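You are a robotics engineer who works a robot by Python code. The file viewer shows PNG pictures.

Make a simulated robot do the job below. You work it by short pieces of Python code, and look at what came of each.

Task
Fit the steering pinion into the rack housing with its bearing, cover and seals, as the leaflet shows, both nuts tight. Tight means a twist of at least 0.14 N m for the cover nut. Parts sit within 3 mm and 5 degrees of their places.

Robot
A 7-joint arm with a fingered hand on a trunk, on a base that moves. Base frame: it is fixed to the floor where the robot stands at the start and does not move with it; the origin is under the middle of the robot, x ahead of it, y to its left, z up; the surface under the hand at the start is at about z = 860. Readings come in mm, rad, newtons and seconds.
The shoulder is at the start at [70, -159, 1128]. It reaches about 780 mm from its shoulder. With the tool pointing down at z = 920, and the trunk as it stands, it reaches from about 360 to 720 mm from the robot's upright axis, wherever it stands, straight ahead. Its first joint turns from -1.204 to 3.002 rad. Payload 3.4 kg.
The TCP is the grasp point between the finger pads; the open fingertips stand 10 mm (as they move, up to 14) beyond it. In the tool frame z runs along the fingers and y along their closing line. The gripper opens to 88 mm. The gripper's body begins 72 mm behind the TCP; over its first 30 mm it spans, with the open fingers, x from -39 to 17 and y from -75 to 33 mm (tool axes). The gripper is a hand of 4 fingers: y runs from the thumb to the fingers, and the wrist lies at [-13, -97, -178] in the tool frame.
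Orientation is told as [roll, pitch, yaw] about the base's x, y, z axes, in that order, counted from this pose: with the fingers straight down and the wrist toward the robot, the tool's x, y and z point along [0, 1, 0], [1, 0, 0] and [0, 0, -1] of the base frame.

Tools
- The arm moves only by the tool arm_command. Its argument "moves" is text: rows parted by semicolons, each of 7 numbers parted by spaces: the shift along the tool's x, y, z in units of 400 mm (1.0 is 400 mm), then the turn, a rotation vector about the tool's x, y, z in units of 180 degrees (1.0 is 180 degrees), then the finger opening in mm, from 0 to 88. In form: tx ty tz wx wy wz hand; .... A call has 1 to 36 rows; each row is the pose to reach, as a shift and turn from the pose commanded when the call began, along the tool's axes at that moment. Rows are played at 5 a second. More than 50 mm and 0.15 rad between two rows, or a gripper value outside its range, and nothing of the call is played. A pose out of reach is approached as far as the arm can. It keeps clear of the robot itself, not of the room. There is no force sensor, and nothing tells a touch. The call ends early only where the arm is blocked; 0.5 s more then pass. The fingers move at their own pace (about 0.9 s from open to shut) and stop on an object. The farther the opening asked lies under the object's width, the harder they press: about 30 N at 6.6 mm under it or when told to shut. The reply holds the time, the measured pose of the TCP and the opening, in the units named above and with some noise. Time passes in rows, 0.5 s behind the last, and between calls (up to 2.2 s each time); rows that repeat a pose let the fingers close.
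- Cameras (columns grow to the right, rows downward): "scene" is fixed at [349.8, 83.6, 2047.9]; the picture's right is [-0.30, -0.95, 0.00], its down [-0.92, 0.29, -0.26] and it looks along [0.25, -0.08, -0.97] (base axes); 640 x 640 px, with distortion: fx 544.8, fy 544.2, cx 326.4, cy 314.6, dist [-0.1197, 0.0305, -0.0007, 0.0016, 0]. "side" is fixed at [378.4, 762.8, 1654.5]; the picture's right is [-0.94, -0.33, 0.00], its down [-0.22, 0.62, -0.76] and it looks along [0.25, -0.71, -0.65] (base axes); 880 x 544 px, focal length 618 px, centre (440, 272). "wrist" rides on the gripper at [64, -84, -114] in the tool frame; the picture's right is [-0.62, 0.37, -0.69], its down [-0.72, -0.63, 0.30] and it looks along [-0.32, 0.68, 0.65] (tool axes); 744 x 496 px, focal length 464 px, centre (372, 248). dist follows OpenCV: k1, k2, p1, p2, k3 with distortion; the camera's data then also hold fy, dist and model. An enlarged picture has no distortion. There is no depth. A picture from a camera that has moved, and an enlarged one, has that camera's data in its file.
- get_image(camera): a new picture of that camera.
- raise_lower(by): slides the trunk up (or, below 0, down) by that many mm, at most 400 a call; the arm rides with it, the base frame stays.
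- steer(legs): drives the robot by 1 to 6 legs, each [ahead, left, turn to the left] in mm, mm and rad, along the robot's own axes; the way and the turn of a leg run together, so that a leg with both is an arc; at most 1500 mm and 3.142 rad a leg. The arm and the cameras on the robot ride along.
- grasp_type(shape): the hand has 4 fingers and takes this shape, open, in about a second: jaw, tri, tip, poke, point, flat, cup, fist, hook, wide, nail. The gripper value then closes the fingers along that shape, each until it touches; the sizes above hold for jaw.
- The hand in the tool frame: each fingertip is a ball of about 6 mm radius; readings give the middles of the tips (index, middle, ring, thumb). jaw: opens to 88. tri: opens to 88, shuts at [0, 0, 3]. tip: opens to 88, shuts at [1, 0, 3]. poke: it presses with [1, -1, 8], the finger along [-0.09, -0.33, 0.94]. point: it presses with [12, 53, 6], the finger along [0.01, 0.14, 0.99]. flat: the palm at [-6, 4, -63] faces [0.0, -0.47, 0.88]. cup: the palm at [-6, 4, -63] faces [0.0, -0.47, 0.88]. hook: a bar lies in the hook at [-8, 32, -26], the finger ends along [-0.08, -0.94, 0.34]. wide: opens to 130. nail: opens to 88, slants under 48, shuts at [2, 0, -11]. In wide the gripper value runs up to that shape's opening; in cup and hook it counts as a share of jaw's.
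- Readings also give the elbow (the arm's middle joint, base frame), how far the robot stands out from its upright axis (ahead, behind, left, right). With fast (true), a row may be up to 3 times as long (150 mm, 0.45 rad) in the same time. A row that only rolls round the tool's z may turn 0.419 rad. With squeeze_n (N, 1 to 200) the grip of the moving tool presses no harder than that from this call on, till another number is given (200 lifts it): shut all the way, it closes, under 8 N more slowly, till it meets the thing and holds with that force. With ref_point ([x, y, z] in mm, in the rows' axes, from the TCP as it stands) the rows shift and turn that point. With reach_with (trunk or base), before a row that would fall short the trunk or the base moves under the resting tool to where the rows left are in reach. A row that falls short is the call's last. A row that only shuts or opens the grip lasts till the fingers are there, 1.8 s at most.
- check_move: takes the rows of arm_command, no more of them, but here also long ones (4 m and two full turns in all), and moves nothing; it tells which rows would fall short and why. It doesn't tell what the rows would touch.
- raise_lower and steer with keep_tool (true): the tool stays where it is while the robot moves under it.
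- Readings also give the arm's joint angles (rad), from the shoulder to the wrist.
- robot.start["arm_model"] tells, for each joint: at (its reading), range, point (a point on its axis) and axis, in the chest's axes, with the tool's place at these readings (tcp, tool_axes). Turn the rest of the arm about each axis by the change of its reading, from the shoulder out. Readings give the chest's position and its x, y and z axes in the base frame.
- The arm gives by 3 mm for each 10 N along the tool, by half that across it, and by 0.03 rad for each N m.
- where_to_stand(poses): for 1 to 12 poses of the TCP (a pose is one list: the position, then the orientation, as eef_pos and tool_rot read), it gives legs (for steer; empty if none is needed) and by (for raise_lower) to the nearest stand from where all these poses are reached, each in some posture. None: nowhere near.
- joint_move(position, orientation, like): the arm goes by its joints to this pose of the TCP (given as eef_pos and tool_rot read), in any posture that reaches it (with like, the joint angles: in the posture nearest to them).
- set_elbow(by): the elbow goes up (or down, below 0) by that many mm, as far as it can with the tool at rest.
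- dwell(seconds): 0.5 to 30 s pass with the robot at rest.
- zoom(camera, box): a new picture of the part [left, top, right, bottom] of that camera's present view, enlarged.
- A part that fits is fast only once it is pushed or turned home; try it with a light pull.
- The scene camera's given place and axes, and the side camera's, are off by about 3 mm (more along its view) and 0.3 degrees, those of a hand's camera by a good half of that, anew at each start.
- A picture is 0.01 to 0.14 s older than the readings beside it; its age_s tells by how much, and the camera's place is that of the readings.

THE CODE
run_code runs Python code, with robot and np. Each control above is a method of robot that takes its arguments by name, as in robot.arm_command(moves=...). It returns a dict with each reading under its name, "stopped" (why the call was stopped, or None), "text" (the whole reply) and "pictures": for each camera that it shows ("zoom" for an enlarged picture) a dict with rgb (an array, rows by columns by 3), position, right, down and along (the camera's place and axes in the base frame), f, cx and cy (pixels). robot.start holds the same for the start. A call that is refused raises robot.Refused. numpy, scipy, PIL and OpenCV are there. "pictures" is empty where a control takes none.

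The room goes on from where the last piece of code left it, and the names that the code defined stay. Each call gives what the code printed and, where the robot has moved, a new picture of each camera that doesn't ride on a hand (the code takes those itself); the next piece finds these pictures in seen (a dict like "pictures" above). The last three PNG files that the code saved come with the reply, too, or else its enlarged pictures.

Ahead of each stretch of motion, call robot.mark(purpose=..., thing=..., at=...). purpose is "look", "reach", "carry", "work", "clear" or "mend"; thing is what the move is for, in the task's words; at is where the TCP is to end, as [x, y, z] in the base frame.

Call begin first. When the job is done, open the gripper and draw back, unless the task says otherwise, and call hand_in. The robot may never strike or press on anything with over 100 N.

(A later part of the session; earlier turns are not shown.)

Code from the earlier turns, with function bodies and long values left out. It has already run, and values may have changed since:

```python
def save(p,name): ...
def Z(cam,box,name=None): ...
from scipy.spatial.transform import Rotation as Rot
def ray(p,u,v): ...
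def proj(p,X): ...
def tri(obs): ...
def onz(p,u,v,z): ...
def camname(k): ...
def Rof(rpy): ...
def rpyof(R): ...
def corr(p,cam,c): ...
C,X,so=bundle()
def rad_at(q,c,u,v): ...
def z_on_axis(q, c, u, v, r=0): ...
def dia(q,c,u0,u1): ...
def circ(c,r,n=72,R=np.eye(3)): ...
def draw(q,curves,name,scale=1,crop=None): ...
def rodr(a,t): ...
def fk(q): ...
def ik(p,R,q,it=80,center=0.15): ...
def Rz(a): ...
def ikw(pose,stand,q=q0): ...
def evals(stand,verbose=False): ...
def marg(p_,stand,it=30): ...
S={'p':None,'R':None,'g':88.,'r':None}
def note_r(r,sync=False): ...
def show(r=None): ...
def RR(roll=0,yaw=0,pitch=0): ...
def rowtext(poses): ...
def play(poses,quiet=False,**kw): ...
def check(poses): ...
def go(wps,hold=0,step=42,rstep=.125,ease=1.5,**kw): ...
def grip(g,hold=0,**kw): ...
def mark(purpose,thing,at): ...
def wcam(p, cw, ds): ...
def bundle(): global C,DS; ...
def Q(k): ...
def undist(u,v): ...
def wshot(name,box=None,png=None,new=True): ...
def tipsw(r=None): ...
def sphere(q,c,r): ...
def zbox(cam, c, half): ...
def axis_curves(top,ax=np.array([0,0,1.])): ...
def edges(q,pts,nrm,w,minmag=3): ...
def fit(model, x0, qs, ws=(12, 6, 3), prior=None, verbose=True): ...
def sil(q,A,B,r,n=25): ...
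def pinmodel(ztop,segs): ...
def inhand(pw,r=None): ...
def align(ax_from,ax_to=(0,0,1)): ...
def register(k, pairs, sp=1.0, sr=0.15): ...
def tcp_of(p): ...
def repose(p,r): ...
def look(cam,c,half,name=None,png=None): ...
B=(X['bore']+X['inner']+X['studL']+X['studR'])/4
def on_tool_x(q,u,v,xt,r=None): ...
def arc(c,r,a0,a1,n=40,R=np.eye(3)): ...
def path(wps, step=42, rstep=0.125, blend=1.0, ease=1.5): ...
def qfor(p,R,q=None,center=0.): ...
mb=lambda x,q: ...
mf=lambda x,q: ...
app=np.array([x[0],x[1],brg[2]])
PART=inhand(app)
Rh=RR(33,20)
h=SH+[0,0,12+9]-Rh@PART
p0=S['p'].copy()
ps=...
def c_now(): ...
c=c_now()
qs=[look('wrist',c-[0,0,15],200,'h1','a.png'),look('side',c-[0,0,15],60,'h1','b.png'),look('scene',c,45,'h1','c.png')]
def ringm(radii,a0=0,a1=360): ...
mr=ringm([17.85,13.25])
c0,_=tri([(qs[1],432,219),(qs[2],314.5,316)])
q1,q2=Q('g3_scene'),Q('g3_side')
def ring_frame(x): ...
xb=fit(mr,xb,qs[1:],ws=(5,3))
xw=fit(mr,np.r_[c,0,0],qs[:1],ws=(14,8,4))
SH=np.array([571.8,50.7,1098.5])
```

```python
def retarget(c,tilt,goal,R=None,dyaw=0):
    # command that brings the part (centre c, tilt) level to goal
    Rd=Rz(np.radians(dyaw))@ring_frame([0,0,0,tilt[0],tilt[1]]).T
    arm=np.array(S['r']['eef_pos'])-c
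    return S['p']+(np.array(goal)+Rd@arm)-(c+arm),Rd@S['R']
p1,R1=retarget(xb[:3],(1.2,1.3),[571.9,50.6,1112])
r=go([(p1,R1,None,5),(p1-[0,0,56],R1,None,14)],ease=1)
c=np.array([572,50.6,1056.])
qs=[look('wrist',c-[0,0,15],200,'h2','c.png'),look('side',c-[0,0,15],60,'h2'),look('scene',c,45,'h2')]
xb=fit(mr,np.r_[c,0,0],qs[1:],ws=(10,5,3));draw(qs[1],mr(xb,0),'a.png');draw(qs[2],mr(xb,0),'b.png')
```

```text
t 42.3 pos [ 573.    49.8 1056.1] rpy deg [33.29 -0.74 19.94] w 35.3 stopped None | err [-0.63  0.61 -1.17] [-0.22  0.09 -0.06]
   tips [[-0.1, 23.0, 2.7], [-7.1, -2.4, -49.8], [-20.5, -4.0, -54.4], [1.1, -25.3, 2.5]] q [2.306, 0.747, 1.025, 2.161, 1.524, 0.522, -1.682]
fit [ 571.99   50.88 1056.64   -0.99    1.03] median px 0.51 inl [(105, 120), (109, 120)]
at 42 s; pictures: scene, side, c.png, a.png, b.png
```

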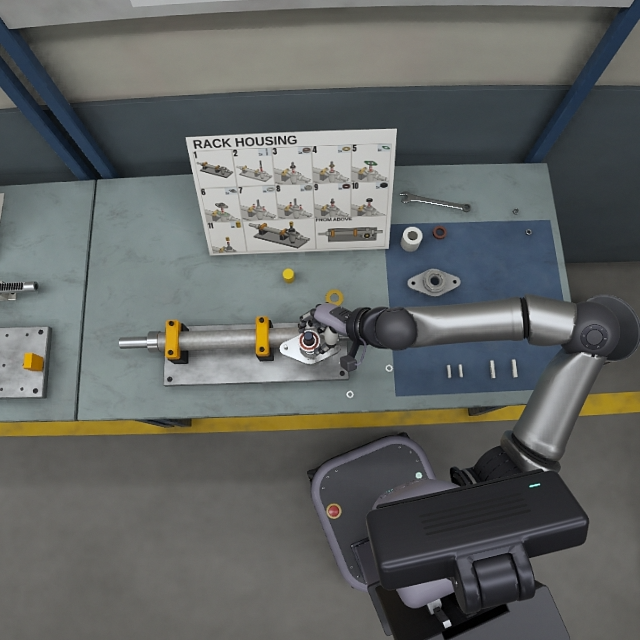

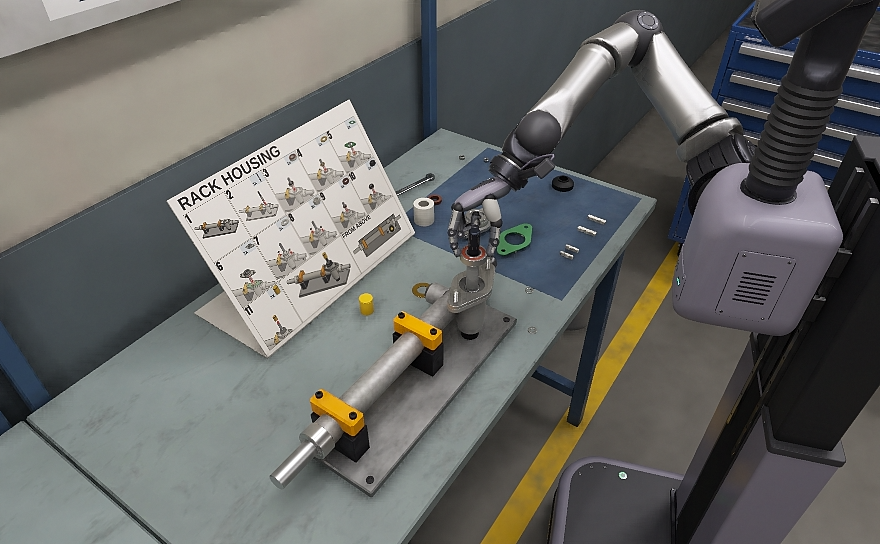

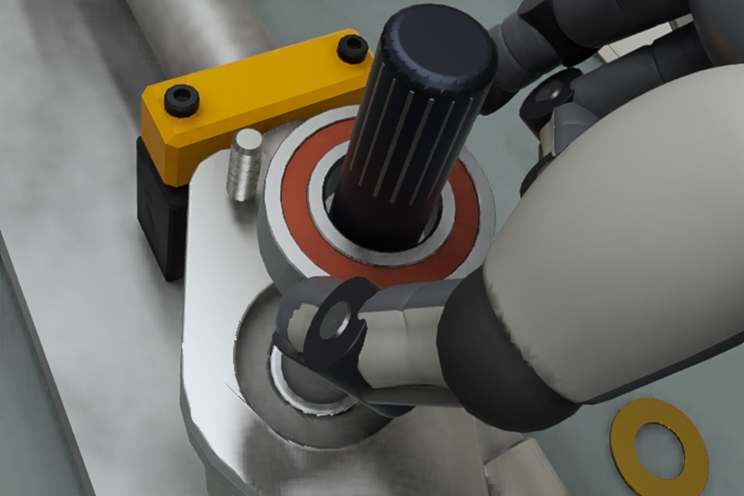

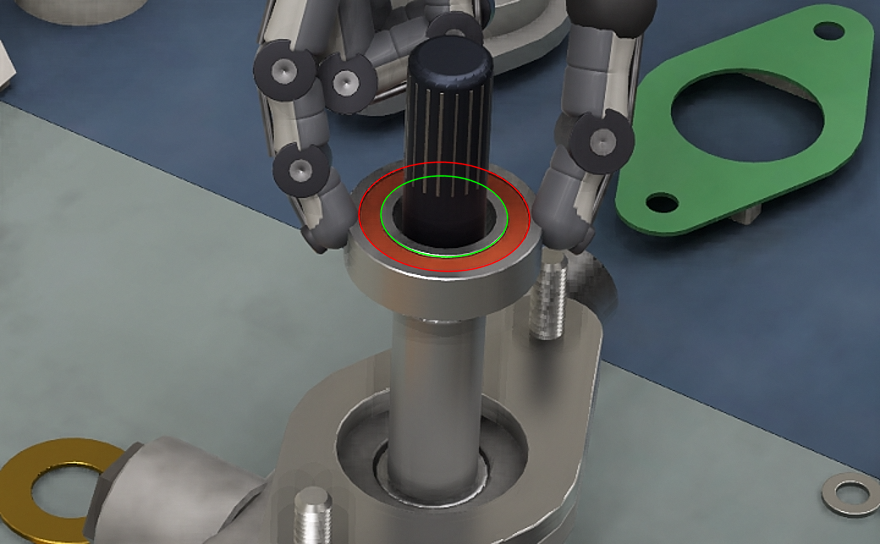

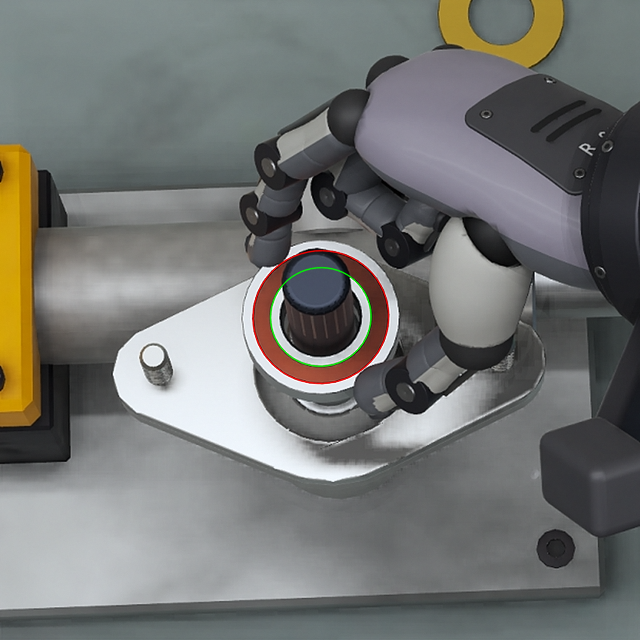

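```python
p1,R1=retarget(xb[:3],(-.5,.5),[572.15,50.55,1050])
r=go([(p1,R1,None,6),(p1-[0,0,12],R1,None,6),(p1-[0,0,42],R1,None,12),(p1-[0,0,49.5],R1,None,5)],ease=1)
c=np.array([572,50.6,1001.])
qs=[look('wrist',c,200,'h3','c.png'),look('side',c,60,'h3'),look('scene',c,45,'h3')]
xb=fit(mr,np.r_[c,0,0],qs[1:],ws=(14,7,3));draw(qs[1],mr(xb,0),'a.png');draw(qs[2],mr(xb,0),'b.png')
```

```text
t 44.8 pos [ 572.3   49.5 1001.1] rpy deg [33.86 -1.15 19.88] w 35.3 stopped None | err [-1.49  0.64 -0.02] [ 0.17 -0.38 -0.11]
   tips [[-0.1, 23.0, 2.7], [-7.1, -2.4, -49.8], [-20.5, -4.0, -54.4], [1.1, -25.3, 2.5]] q [2.173, 0.74, 0.969, 2.196, 1.168, 0.461, -1.445]
fit [ 572.44   50.59 1000.53   -0.27   -0.07] median px 0.47 inl [(95, 120), (109, 120)]
at 45 s; pictures: scene, side, c.png, a.png, b.png
```

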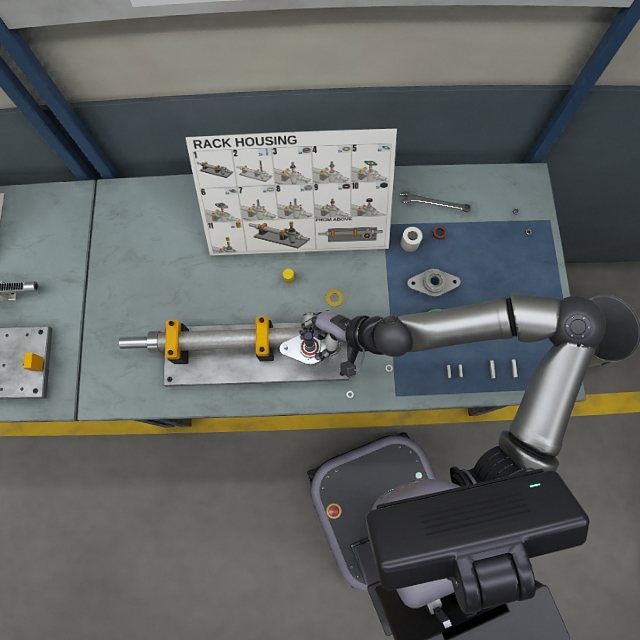

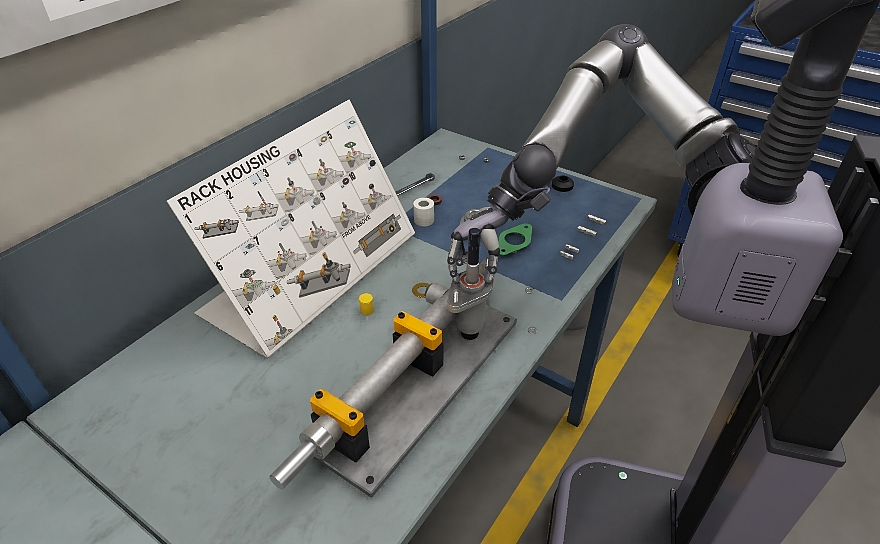

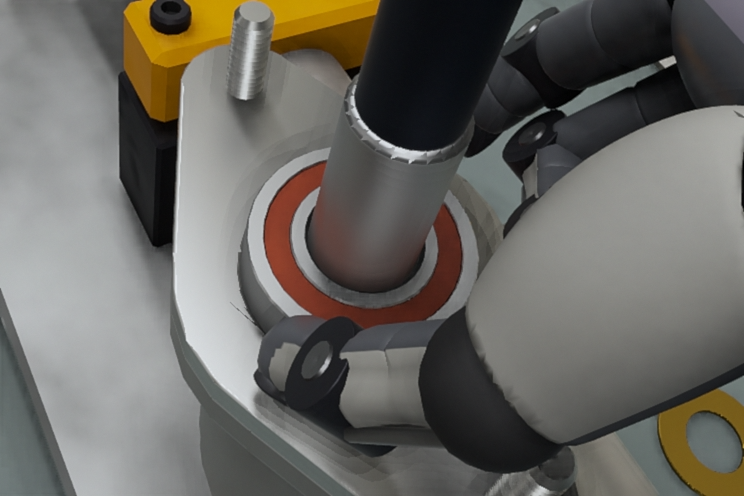

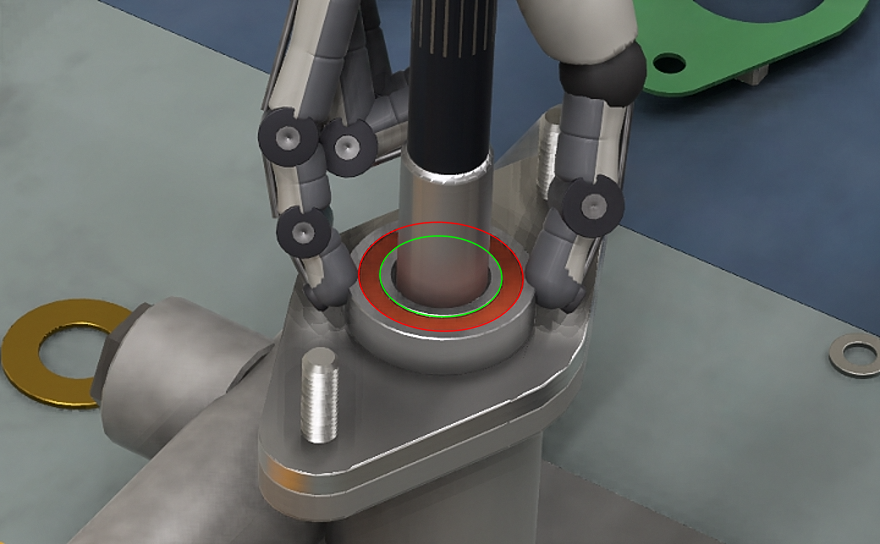

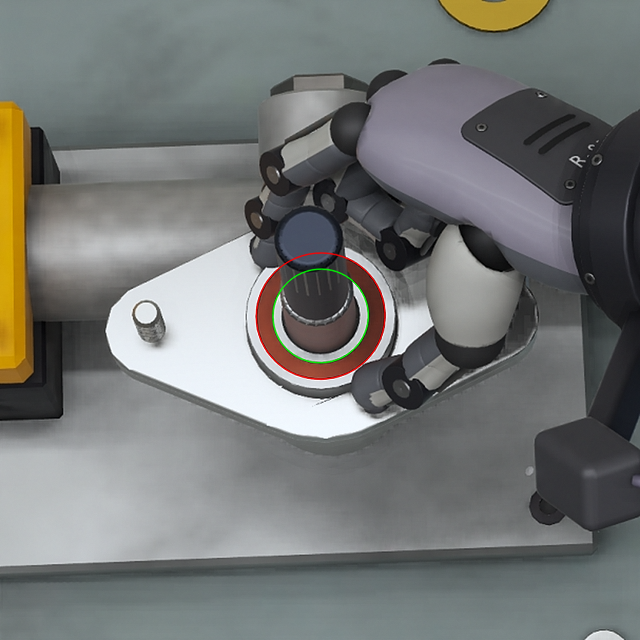

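```python
mark('work','bearing',S['p']+[0,0,5])
p0=S['p'].copy()
r=play([(p0,S['R'],48),(p0+[0,0,5],S['R'],48),(p0+[0,0,11],S['R'],48)])
qs=[look('side',c,60,'h4'),look('scene',c,45,'h4')]
xb=fit(mr,np.r_[c-[0,0,2],0,0],qs,ws=(14,7,3));draw(qs[0],mr(xb,0),'a.png')
```

```text
t 46.5 pos [ 572.    48.7 1010.5] rpy deg [33.75 -1.15 19.88] w 49.0 stopped None | err [-1.79 -0.16 -1.62] [ 0.06 -0.42 -0.11]
   tips [[-0.6, 30.0, 4.5], [-6.7, -3.3, -40.5], [-21.7, -6.1, -48.0], [0.0, -30.7, 1.6]] q [2.211, 0.742, 0.965, 2.196, 1.23, 0.461, -1.482]
fit [572.39  50.48 998.07  -0.63   1.41] median px 0.51 inl [(94, 120), (106, 120)]
at 46 s; pictures: scene, side, a.png
```

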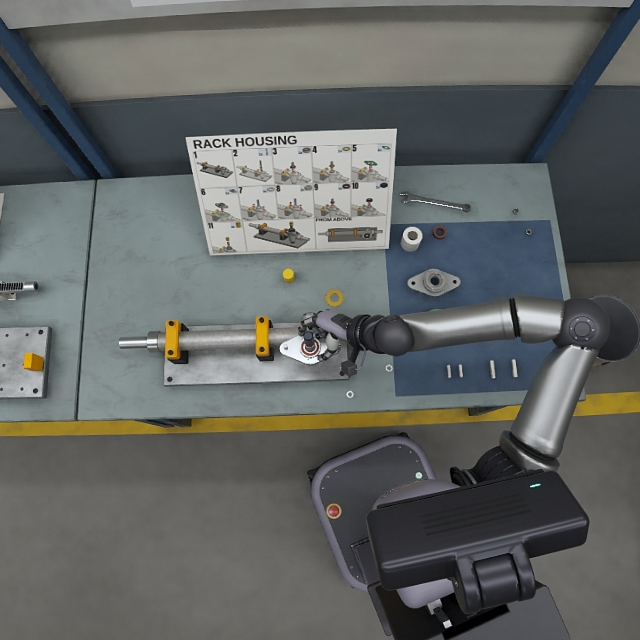

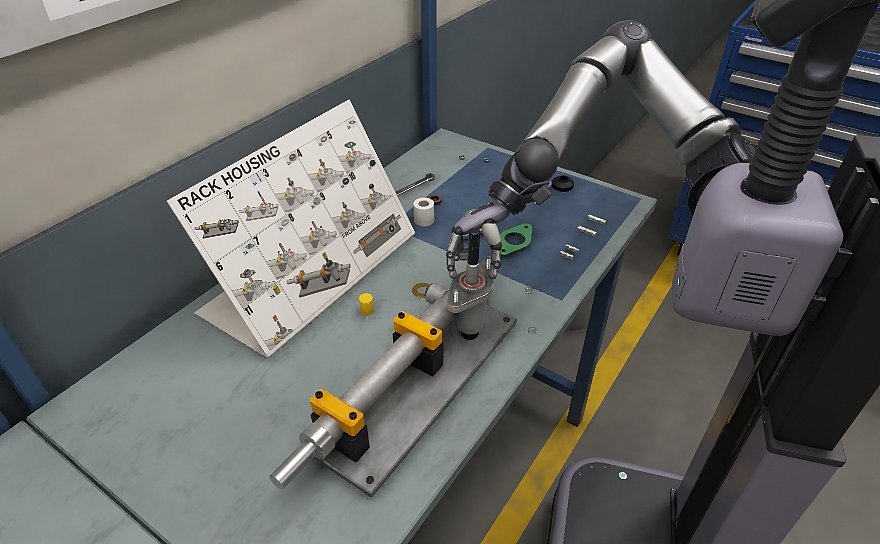

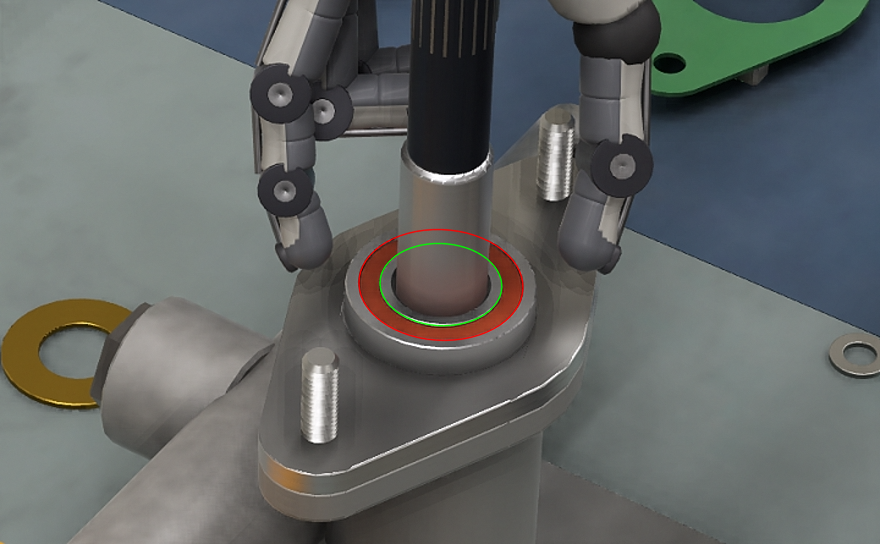

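```python
p0=S['p'].copy()
r=play([(p0,S['R'],24),(p0-[0,0,4],S['R'],24),(p0-[0,0,8],S['R'],24),(p0-[0,0,11],S['R'],24)])
qs=[look('side',c,60,'h5'),look('scene',c,45,'h5')]
xb=fit(mr,np.r_[c-[0,0,3],0,0],qs,ws=(7,3));draw(qs[0],mr(xb,0),'a.png')
```

```text
t 48.6 pos [ 572.6   47.7 1005.5] rpy deg [34.09 -0.86 19.88] w 22.6 stopped None | err [-1.19 -1.16  4.38] [ 0.29 -0.03 -0.11]
   tips [[0.5, 13.8, 2.1], [-6.6, -2.7, -44.0], [-21.0, -5.3, -49.7], [2.0, -13.2, 1.9]] q [2.194, 0.737, 0.958, 2.189, 1.211, 0.449, -1.471]
fit [572.45  50.42 996.69  -0.51  -0.31] median px 0.54 inl [(87, 120), (96, 120)]
at 49 s; pictures: scene, side, a.png
```

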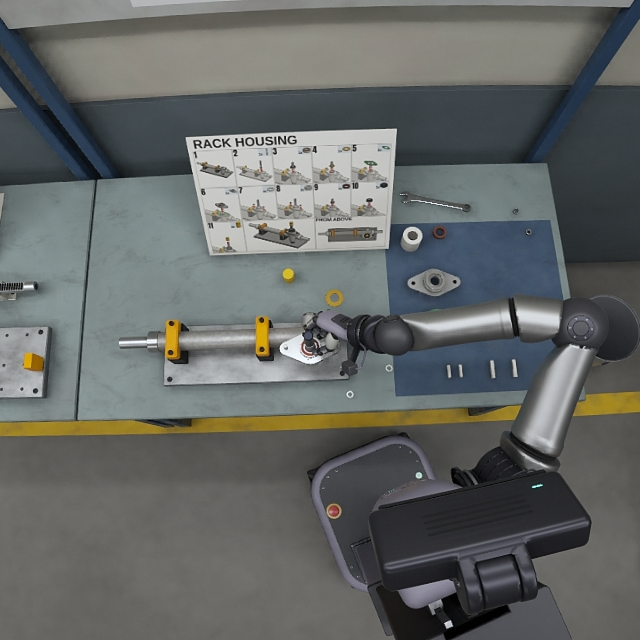

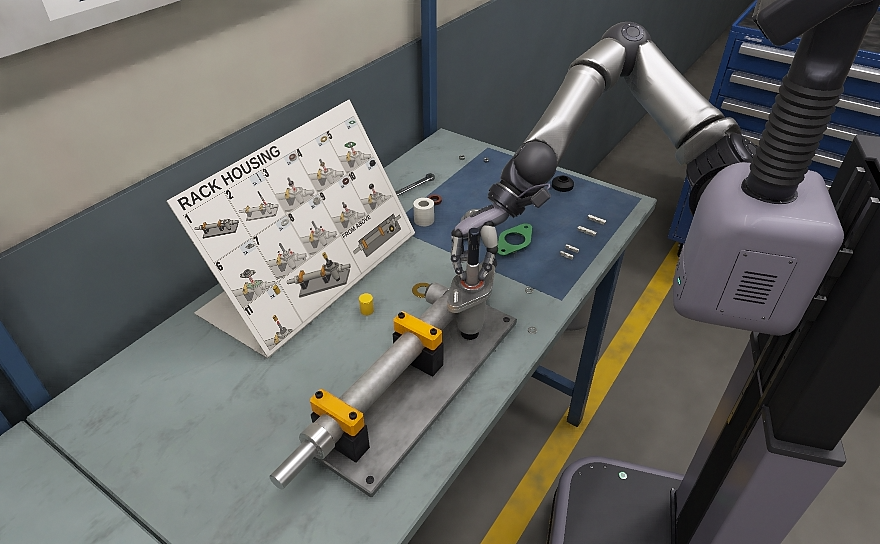

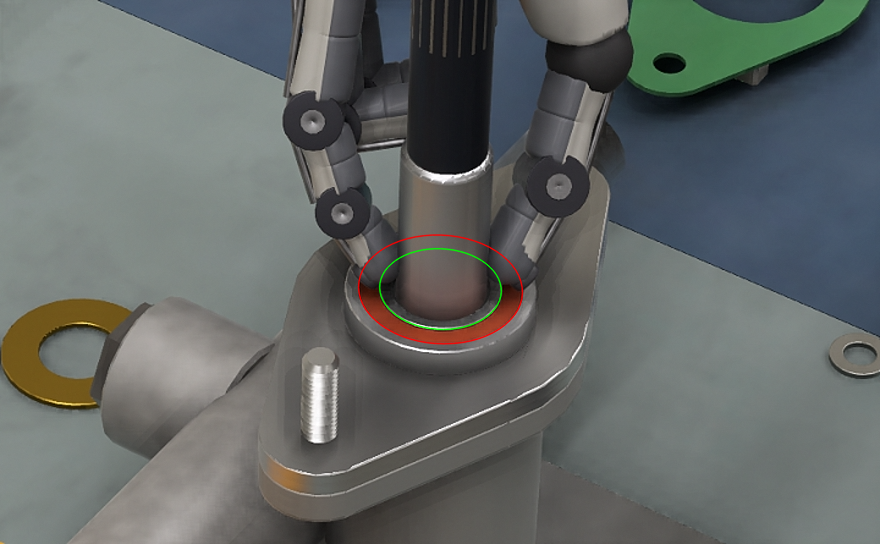

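```python
def lean(yaw): return np.array([np.sin(np.radians(yaw)),-np.cos(np.radians(yaw)),0])
p0=S['p'].copy();shim=X['shim'].copy()
Rs_=RR(28,20);hv=shim+[0,0,55]
mark('clear','bearing',p0+[0,0,35]+45*lean(20))
r=play([(p0+[0,0,7],S['R'],46)],quiet=True)
ps=path([(p0+[0,0,32],None,46,18),(p0+[0,0,42]+50*lean(20),None,None,28),([675,-40,1020],Rs_,None),(hv,Rs_,None,30)],ease=1.5)
check(ps)
mark('reach','shim',shim)
r=play(ps)
r=robot.grasp_type(shape='nail');note_r(r);S['g']=r['gripper_width'];show(r)
q=look('wrist',hv,372,'i1','a.png')
q=look('side',hv+[0,0,10],70,'i1','b.png')
q=look('scene',hv,50,'i1','c.png')
```

```text
every row is in reach
fingertips at the last pose, as now bent (base frame): [[716.0, -30.0, 915.0], [699.0, -65.0, 952.0], [701.0, -80.0, 951.0], [669.0, -46.0, 917.0]]
t 53.1 pos [694.5 -40.2 920.1] rpy deg [28.02  0.11 19.82] w 45.6 stopped None | err [ 1.53 -0.2   1.4 ] [-0.02  0.11 -0.18]
   tips [[-0.5, 29.4, 3.6], [-6.9, -2.9, -40.1], [-21.1, -5.7, -46.3], [-0.5, -29.9, 2.5]] q [1.92, 0.775, 0.923, 1.726, 1.772, 0.361, -2.417]
t 54.0 pos [694.4 -40.2 920.2] rpy deg [28.02  0.11 19.82] w 81.0 stopped None | err [ 1.43 -0.2   1.5 ] [-0.02  0.11 -0.18]
   tips [[0.1, 47.9, 2.2], [-6.9, -2.9, -40.1], [-21.1, -5.7, -46.3], [0.4, -50.0, 1.2]] q [1.92, 0.775, 0.923, 1.726, 1.772, 0.361, -2.417]
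at 54 s; pictures: scene, side, a.png, b.png, c.png
```

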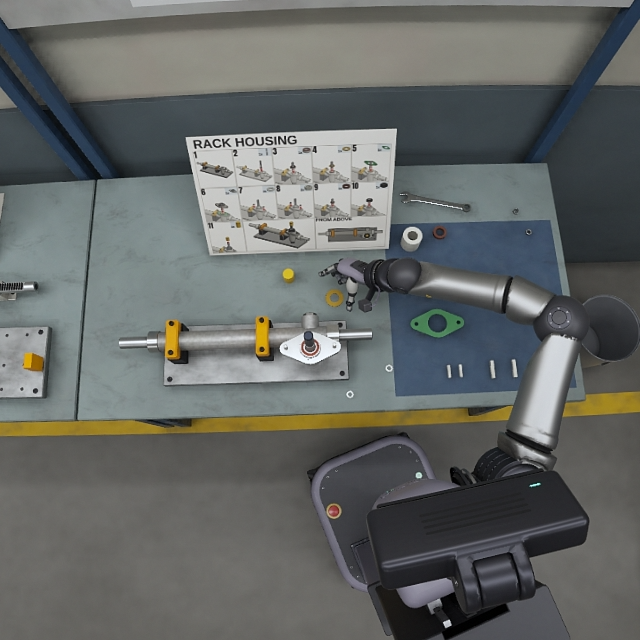

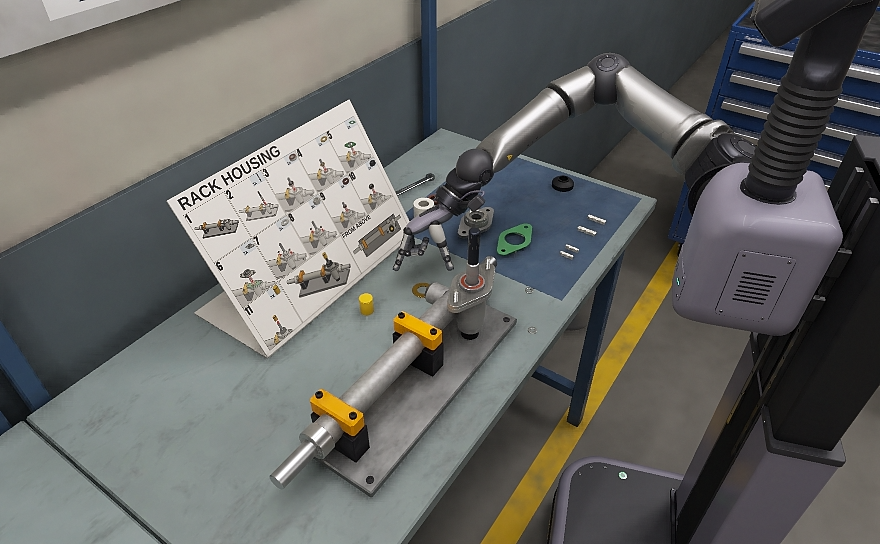

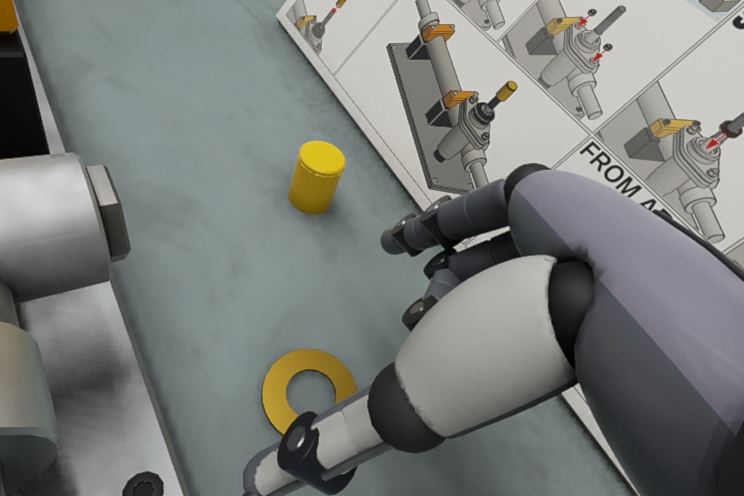

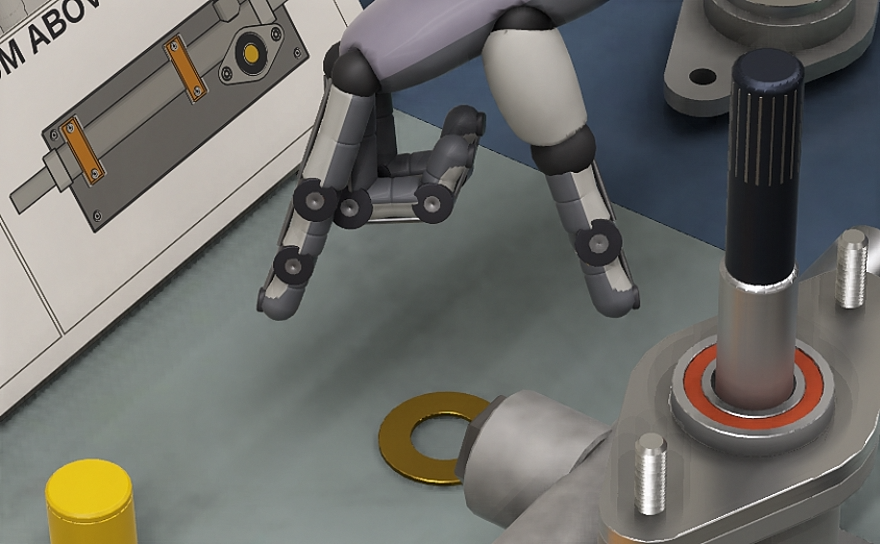

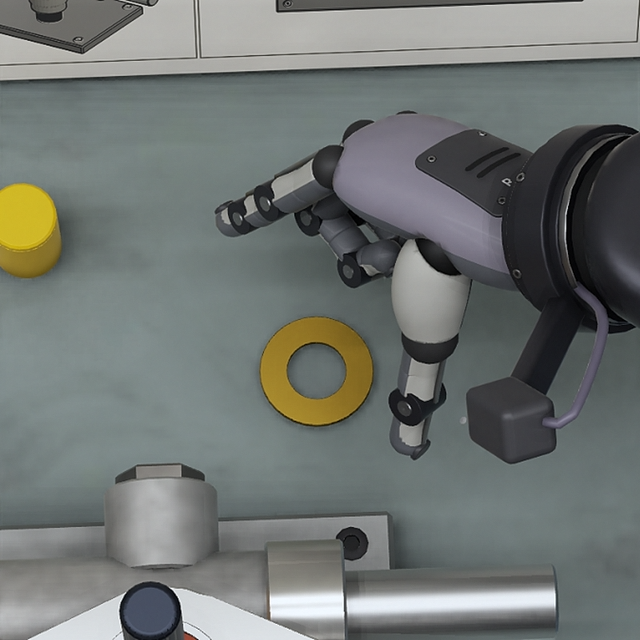

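```python
r=go([(S['p']-[0,0,18],None,47,9)],ease=1,hold=1)
c=np.array(r['eef_pos'])
q=look('wrist',c,170,'i2','a.png')
q=look('side',c,50,'i2');draw(q,[sphere(q,t,6) for t in tipsw()[[0,3]]],'b.png')
q=look('scene',c,45,'i2','c.png')
```

```text
t 55.5 pos [693.5 -40.1 900.9] rpy deg [28.02  0.11 19.82] w 48.3 stopped None | err [ 0.53 -0.1   0.2 ] [-0.02  0.11 -0.18]
   tips [[0.6, 28.7, -11.3], [-6.9, -2.9, -40.1], [-21.1, -5.7, -46.3], [-0.2, -31.0, -11.0]] q [1.885, 0.759, 0.906, 1.71, 1.742, 0.321, -2.403]
at 56 s; pictures: scene, side, a.png, b.png, c.png
```

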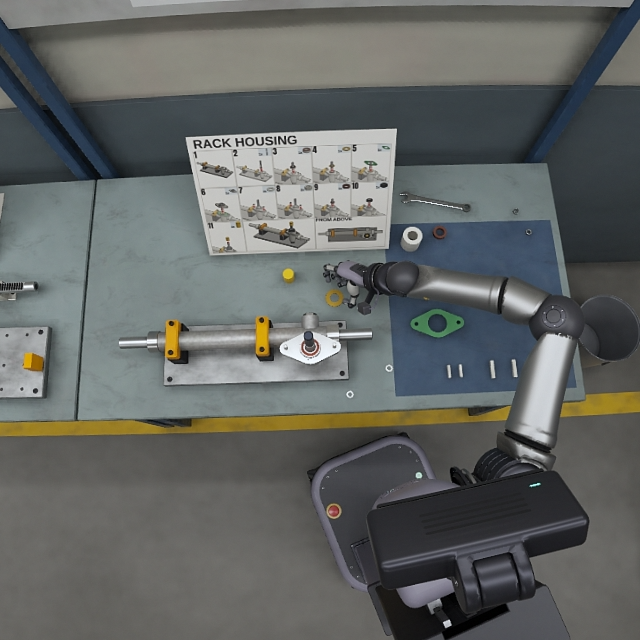

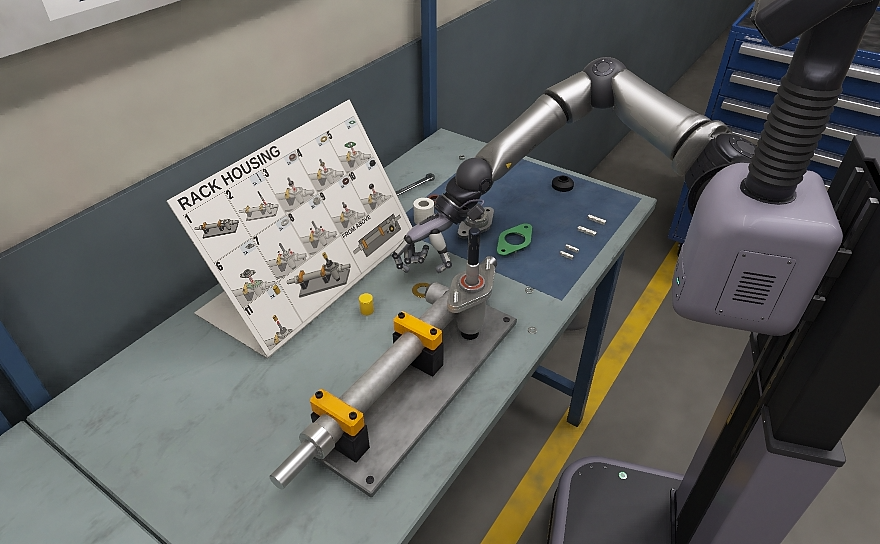

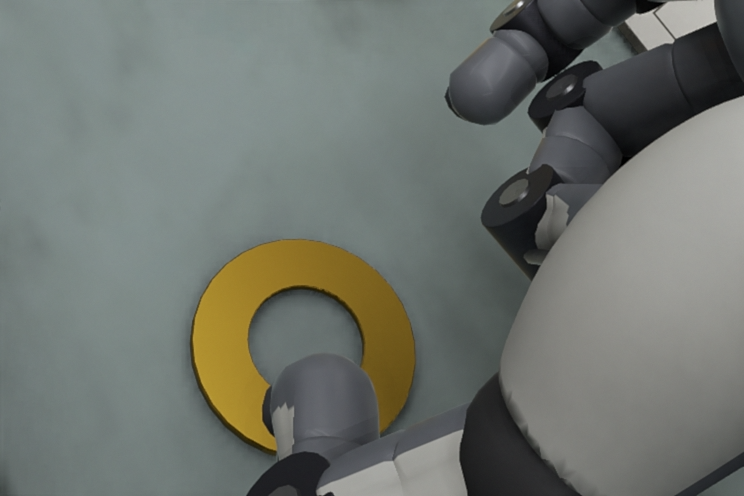

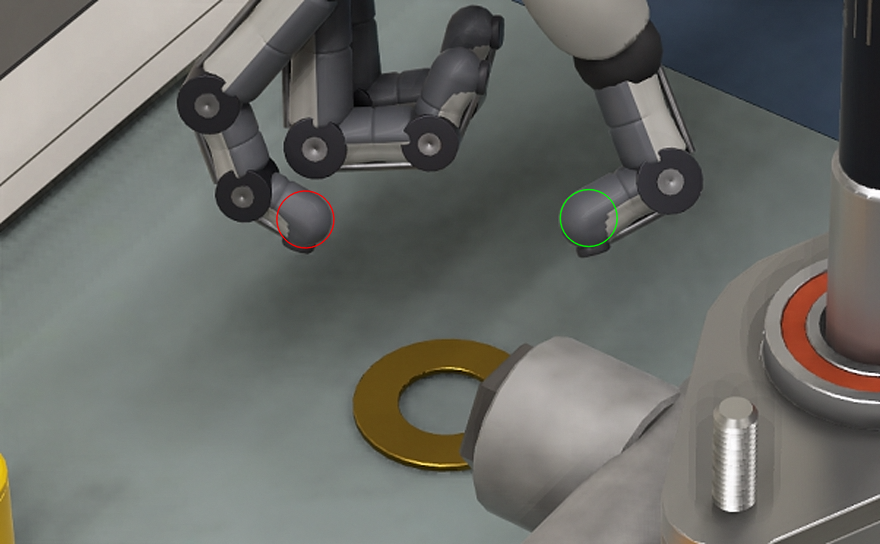

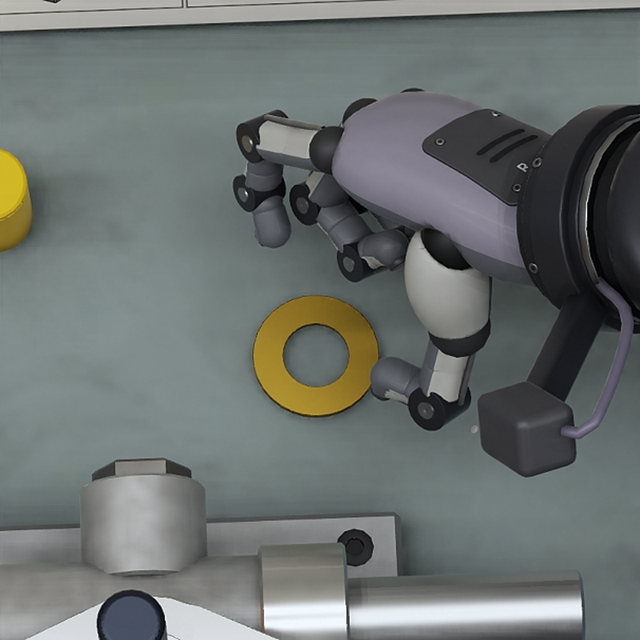

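```python
q=Q('i2_wrist');ms=lambda x,q:[arc([x[0],x[1],shim[2]],19.9,-30,120),arc([x[0],x[1],shim[2]],10.55,40,130)]
x=fit(ms,shim[:2],[q],ws=(12,6,3));draw(q,ms(x,q),'a.png');app=np.array([x[0],x[1],shim[2]])
mid=tipsw()[[0,3]].mean(0);goal=app+1.5*lean(20);goal[2]=869.3;d=goal-mid;print(app-shim,d)
r=go([(S['p']+d+[0,0,10],None,None,12),(S['p']+d,None,None,4)],ease=1)
q=look('wrist',shim,170,'i3');x=fit(ms,app[:2],[q],ws=(12,6,3));draw(q,ms(x,q),'a.png');app=np.array([x[0],x[1],shim[2]])
print('mid-shim',tipsw()[[0,3]].mean(0)-app, tipsw()[[0,3]])
q=look('side',shim,50,'i3','b.png')
q=look('scene',shim,45,'i3','c.png')
```

```text
fit [693.09 -40.37] median px 0.01 inl [(80, 80)]
[ 0.12 -0.37  0.  ] [ -0.55   3.47 -41.54]
t 57.2 pos [692.8 -35.5 858.9] rpy deg [27.96  0.11 19.94] w 48.3 stopped None | err [ 0.38  1.03 -0.26] [-0.08  0.09 -0.06]
   tips [[-0.1, 30.4, -10.6], [-6.9, -2.9, -40.1], [-21.1, -5.7, -46.3], [0.4, -29.7, -10.9]] q [1.808, 0.707, 0.86, 1.663, 1.66, 0.222, -2.342]
fit [692.32 -39.42] median px 0.1 inl [(77, 80)]
mid-shim [ 2.5  -0.57  4.76] [[723.12 -29.88 868.15]
 [666.52 -50.09 868.77]]
at 57 s; pictures: scene, side, a.png, b.png, c.png
```

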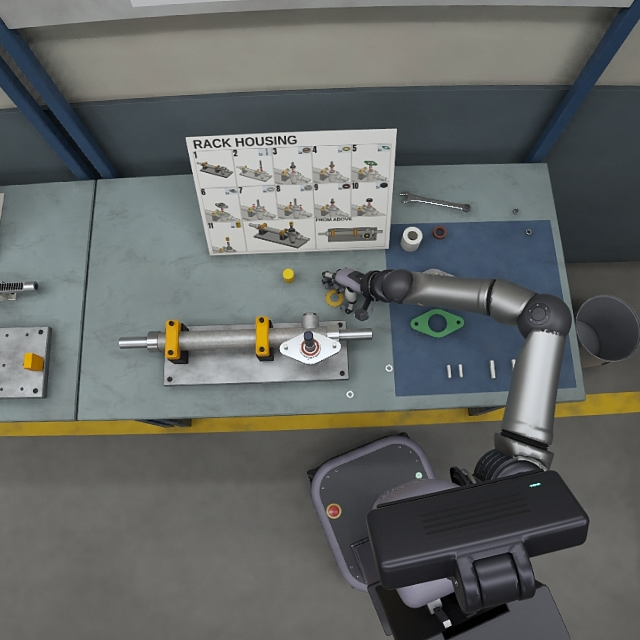

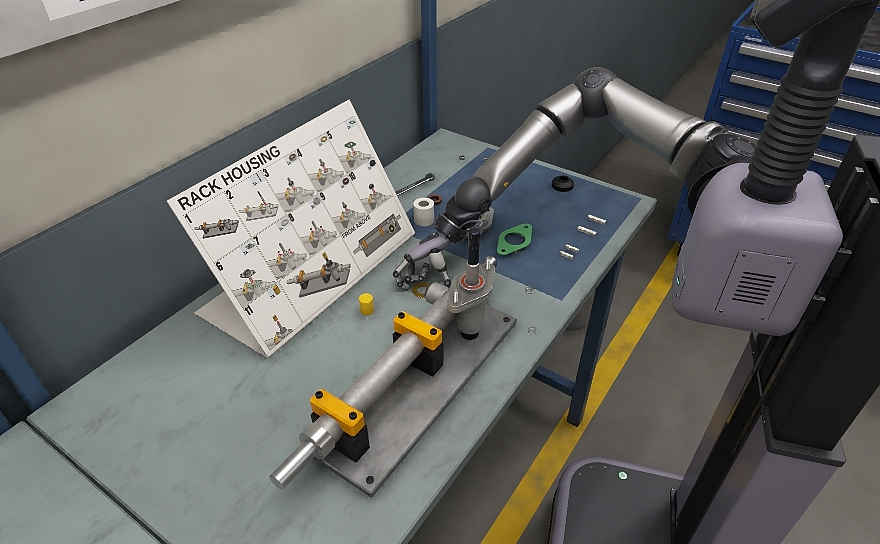

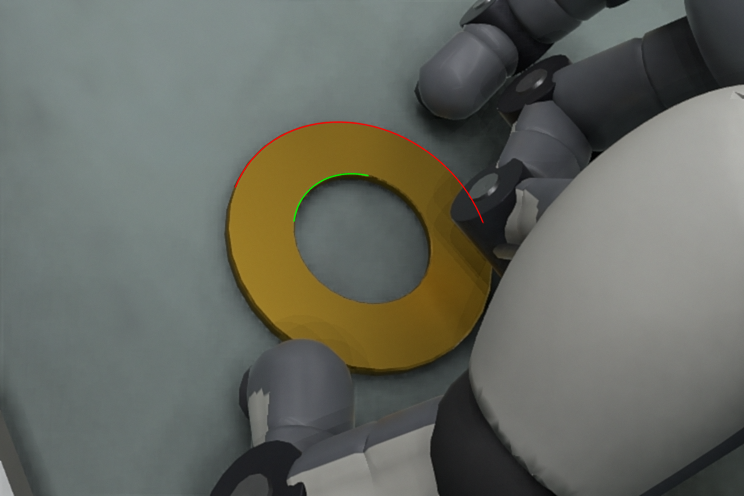

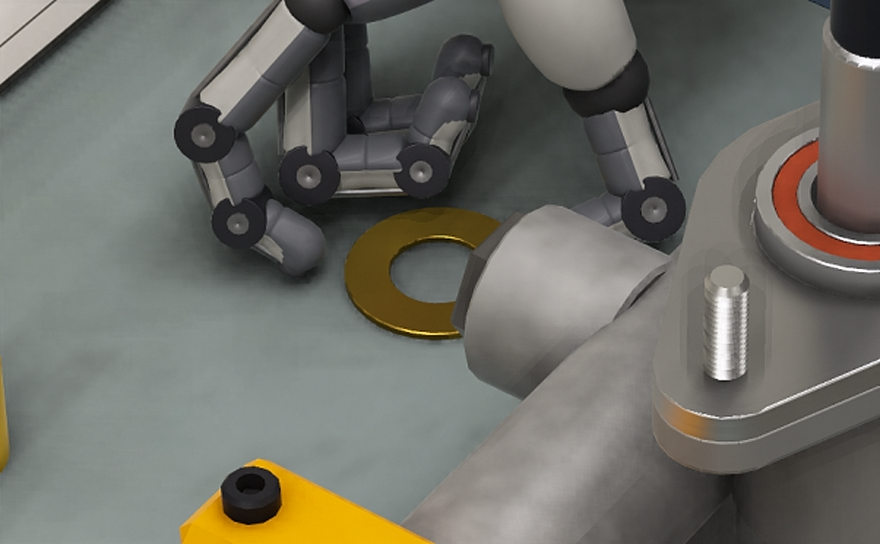

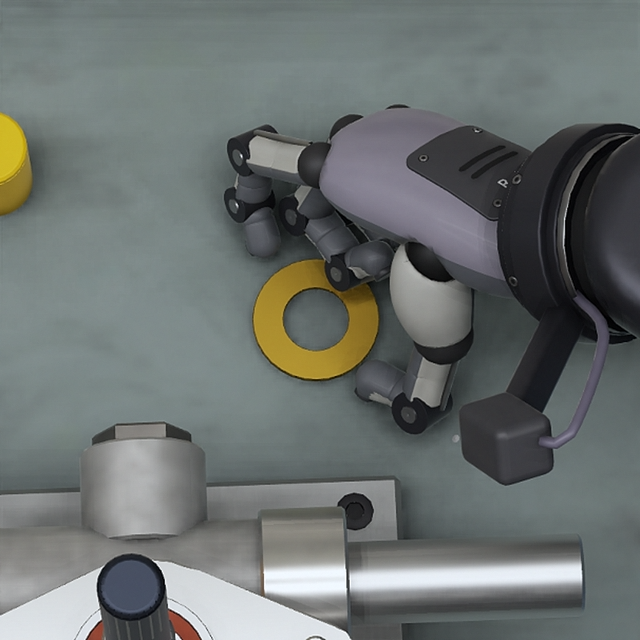

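```python
qs=[Q('i3_wrist'),Q('i3_side'),Q('i3_scene')]
print(tri([(qs[1],299,246),(qs[2],262,238)]),tri([(qs[0],457,83),(qs[1],299,246),(qs[2],262,238)]),tipsw()[0])
print([proj(q,tipsw()[0]) for q in qs])
print([proj(q,tipsw()[3]) for q in qs])
Z('wrist',[370,225,460,285],'a.png')
Z('side',[385,268,425,293],'b.png')
m2=lambda x,q:[arc(x,19.9,60,200),arc(x,10.55,60,200)]
print(fit(m2,shim,qs[1:],ws=(5,3)))
```

```text
(array([721.95, -30.89, 869.71]), [0.33, 0.33]) (array([721.85, -30.83, 869.57]), [0.33, 0.25, 0.46]) [723.12 -29.88 868.15]
[array([456.19,  80.1 ]), array([291.01, 252.6 ]), array([258.34, 238.04])]
[array([298.95, 393.02]), array([570.22, 249.44]), array([372.16, 380.83])]
fit [692.81 -39.64 863.74] median px 0.24 inl [(48, 80), (80, 80)]
[692.81 -39.64 863.74]
at 57 s; pictures: a.png, b.png
```

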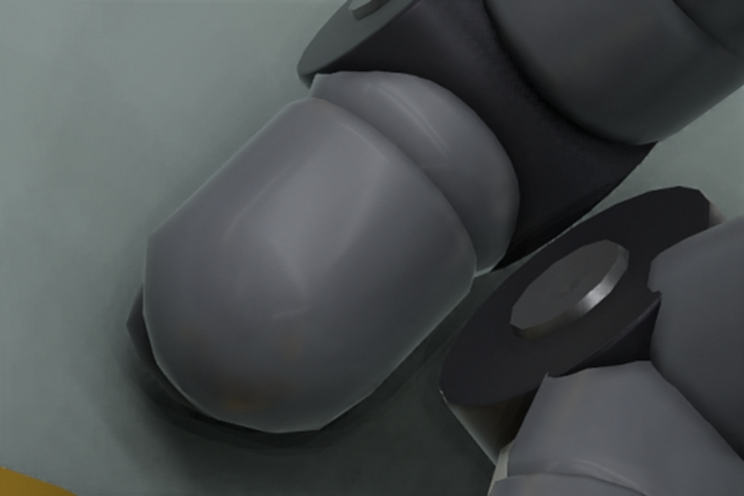

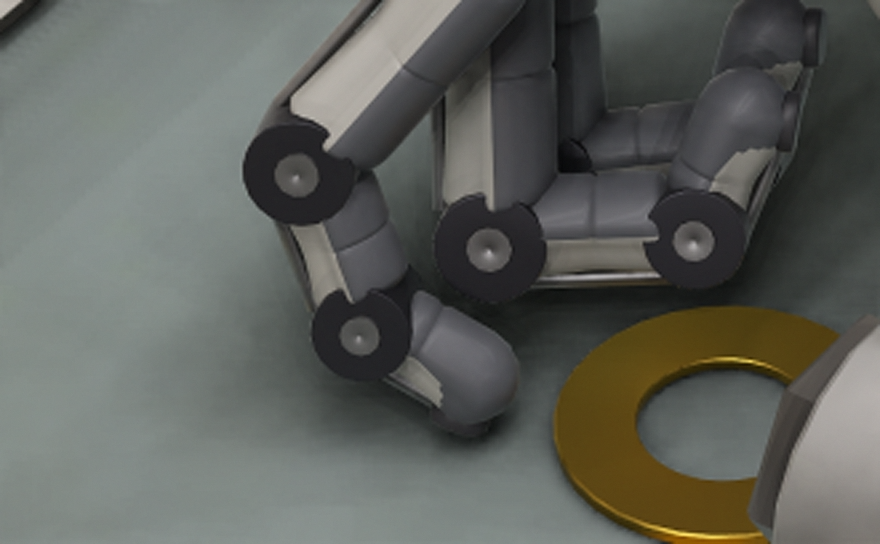

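```python
p1=S['p']+[-.8,0,-1.5]
r=play([(p1,S['R'],47),(p1,S['R'],0)],squeeze_n=5)
look('wrist',shim,170,'i4','a.png');look('side',shim,50,'i4','b.png')
```

```text
t 58.7 pos [691.9 -36.1 857.7] rpy deg [27.96  0.11 19.94] w 34.3 stopped None | err [0.28 0.43 0.04] [-0.08  0.09 -0.06]
   tips [[0.8, 22.7, -9.9], [-7.1, -2.3, -45.8], [-21.3, -5.5, -50.5], [1.7, -25.3, -10.9]] q [1.812, 0.707, 0.853, 1.669, 1.646, 0.216, -2.327]
at 59 s; pictures: scene, side, a.png, b.png
```

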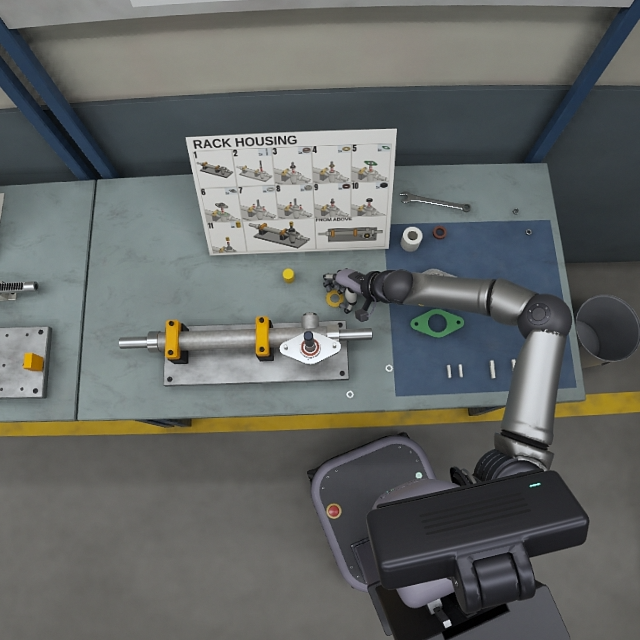

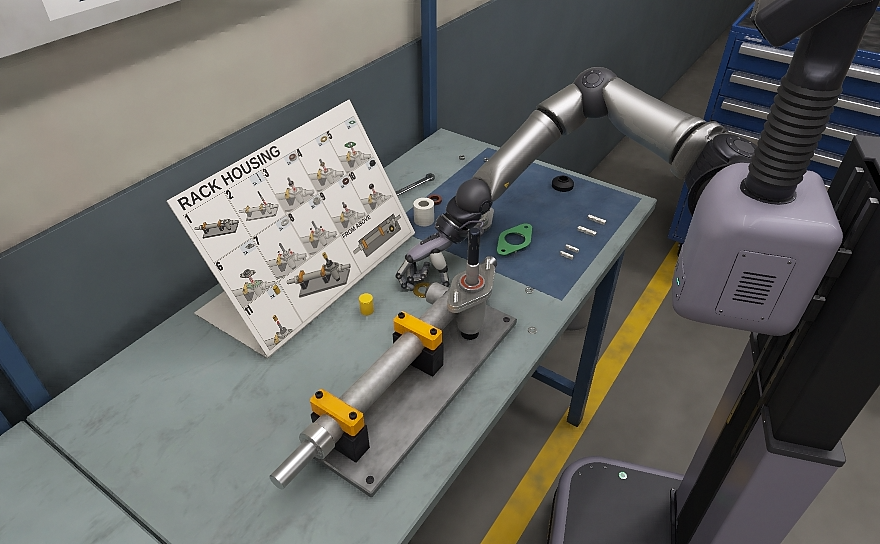

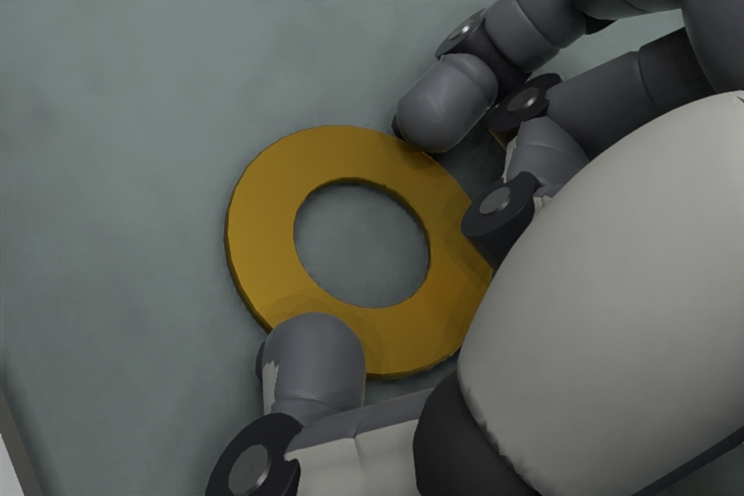

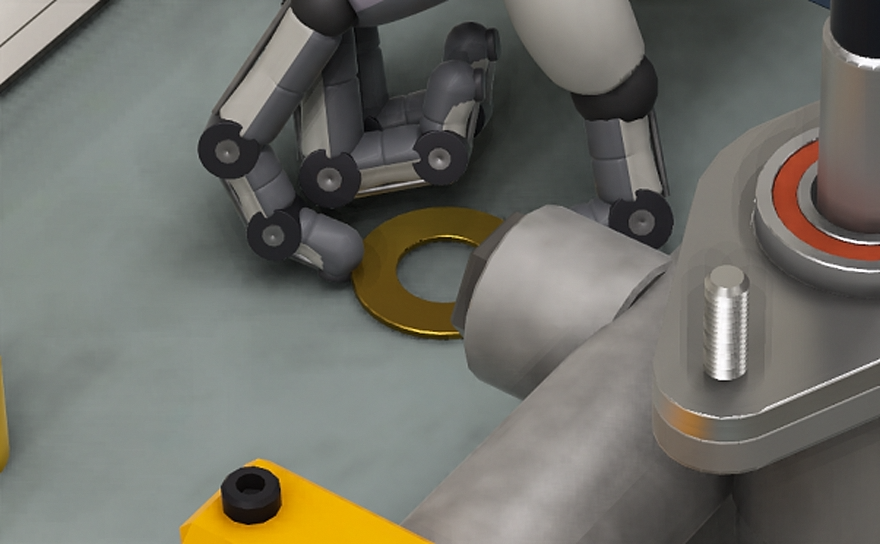

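```python
PART=inhand(shim+[-1.2,-.4,0])
mark('carry','shim',np.r_[B[:2],999]-RR(28,20)@PART)
p0=S['p'].copy()
r=play([(p0+[0,0,z],S['R'],0) for z in (4,12,20,28,36)])
c=c_now()
qs=[look('wrist',c,170,'i5','a.png'),look('side',c,50,'i5','b.png'),look('scene',c,45,'i5','c.png')]
```

```text
t 60.4 pos [691.  -36.7 892.4] rpy deg [28.07 -0.06 19.82] w 34.1 stopped None | err [-0.62 -0.17 -1.26] [ 0.09 -0.03 -0.18]
   tips [[0.8, 22.7, -9.9], [-6.9, -1.6, -47.8], [-21.2, -4.6, -53.9], [1.7, -25.3, -10.9]] q [1.878, 0.747, 0.892, 1.714, 1.7, 0.298, -2.36]
at 60 s; pictures: scene, side, a.png, b.png, c.png
```

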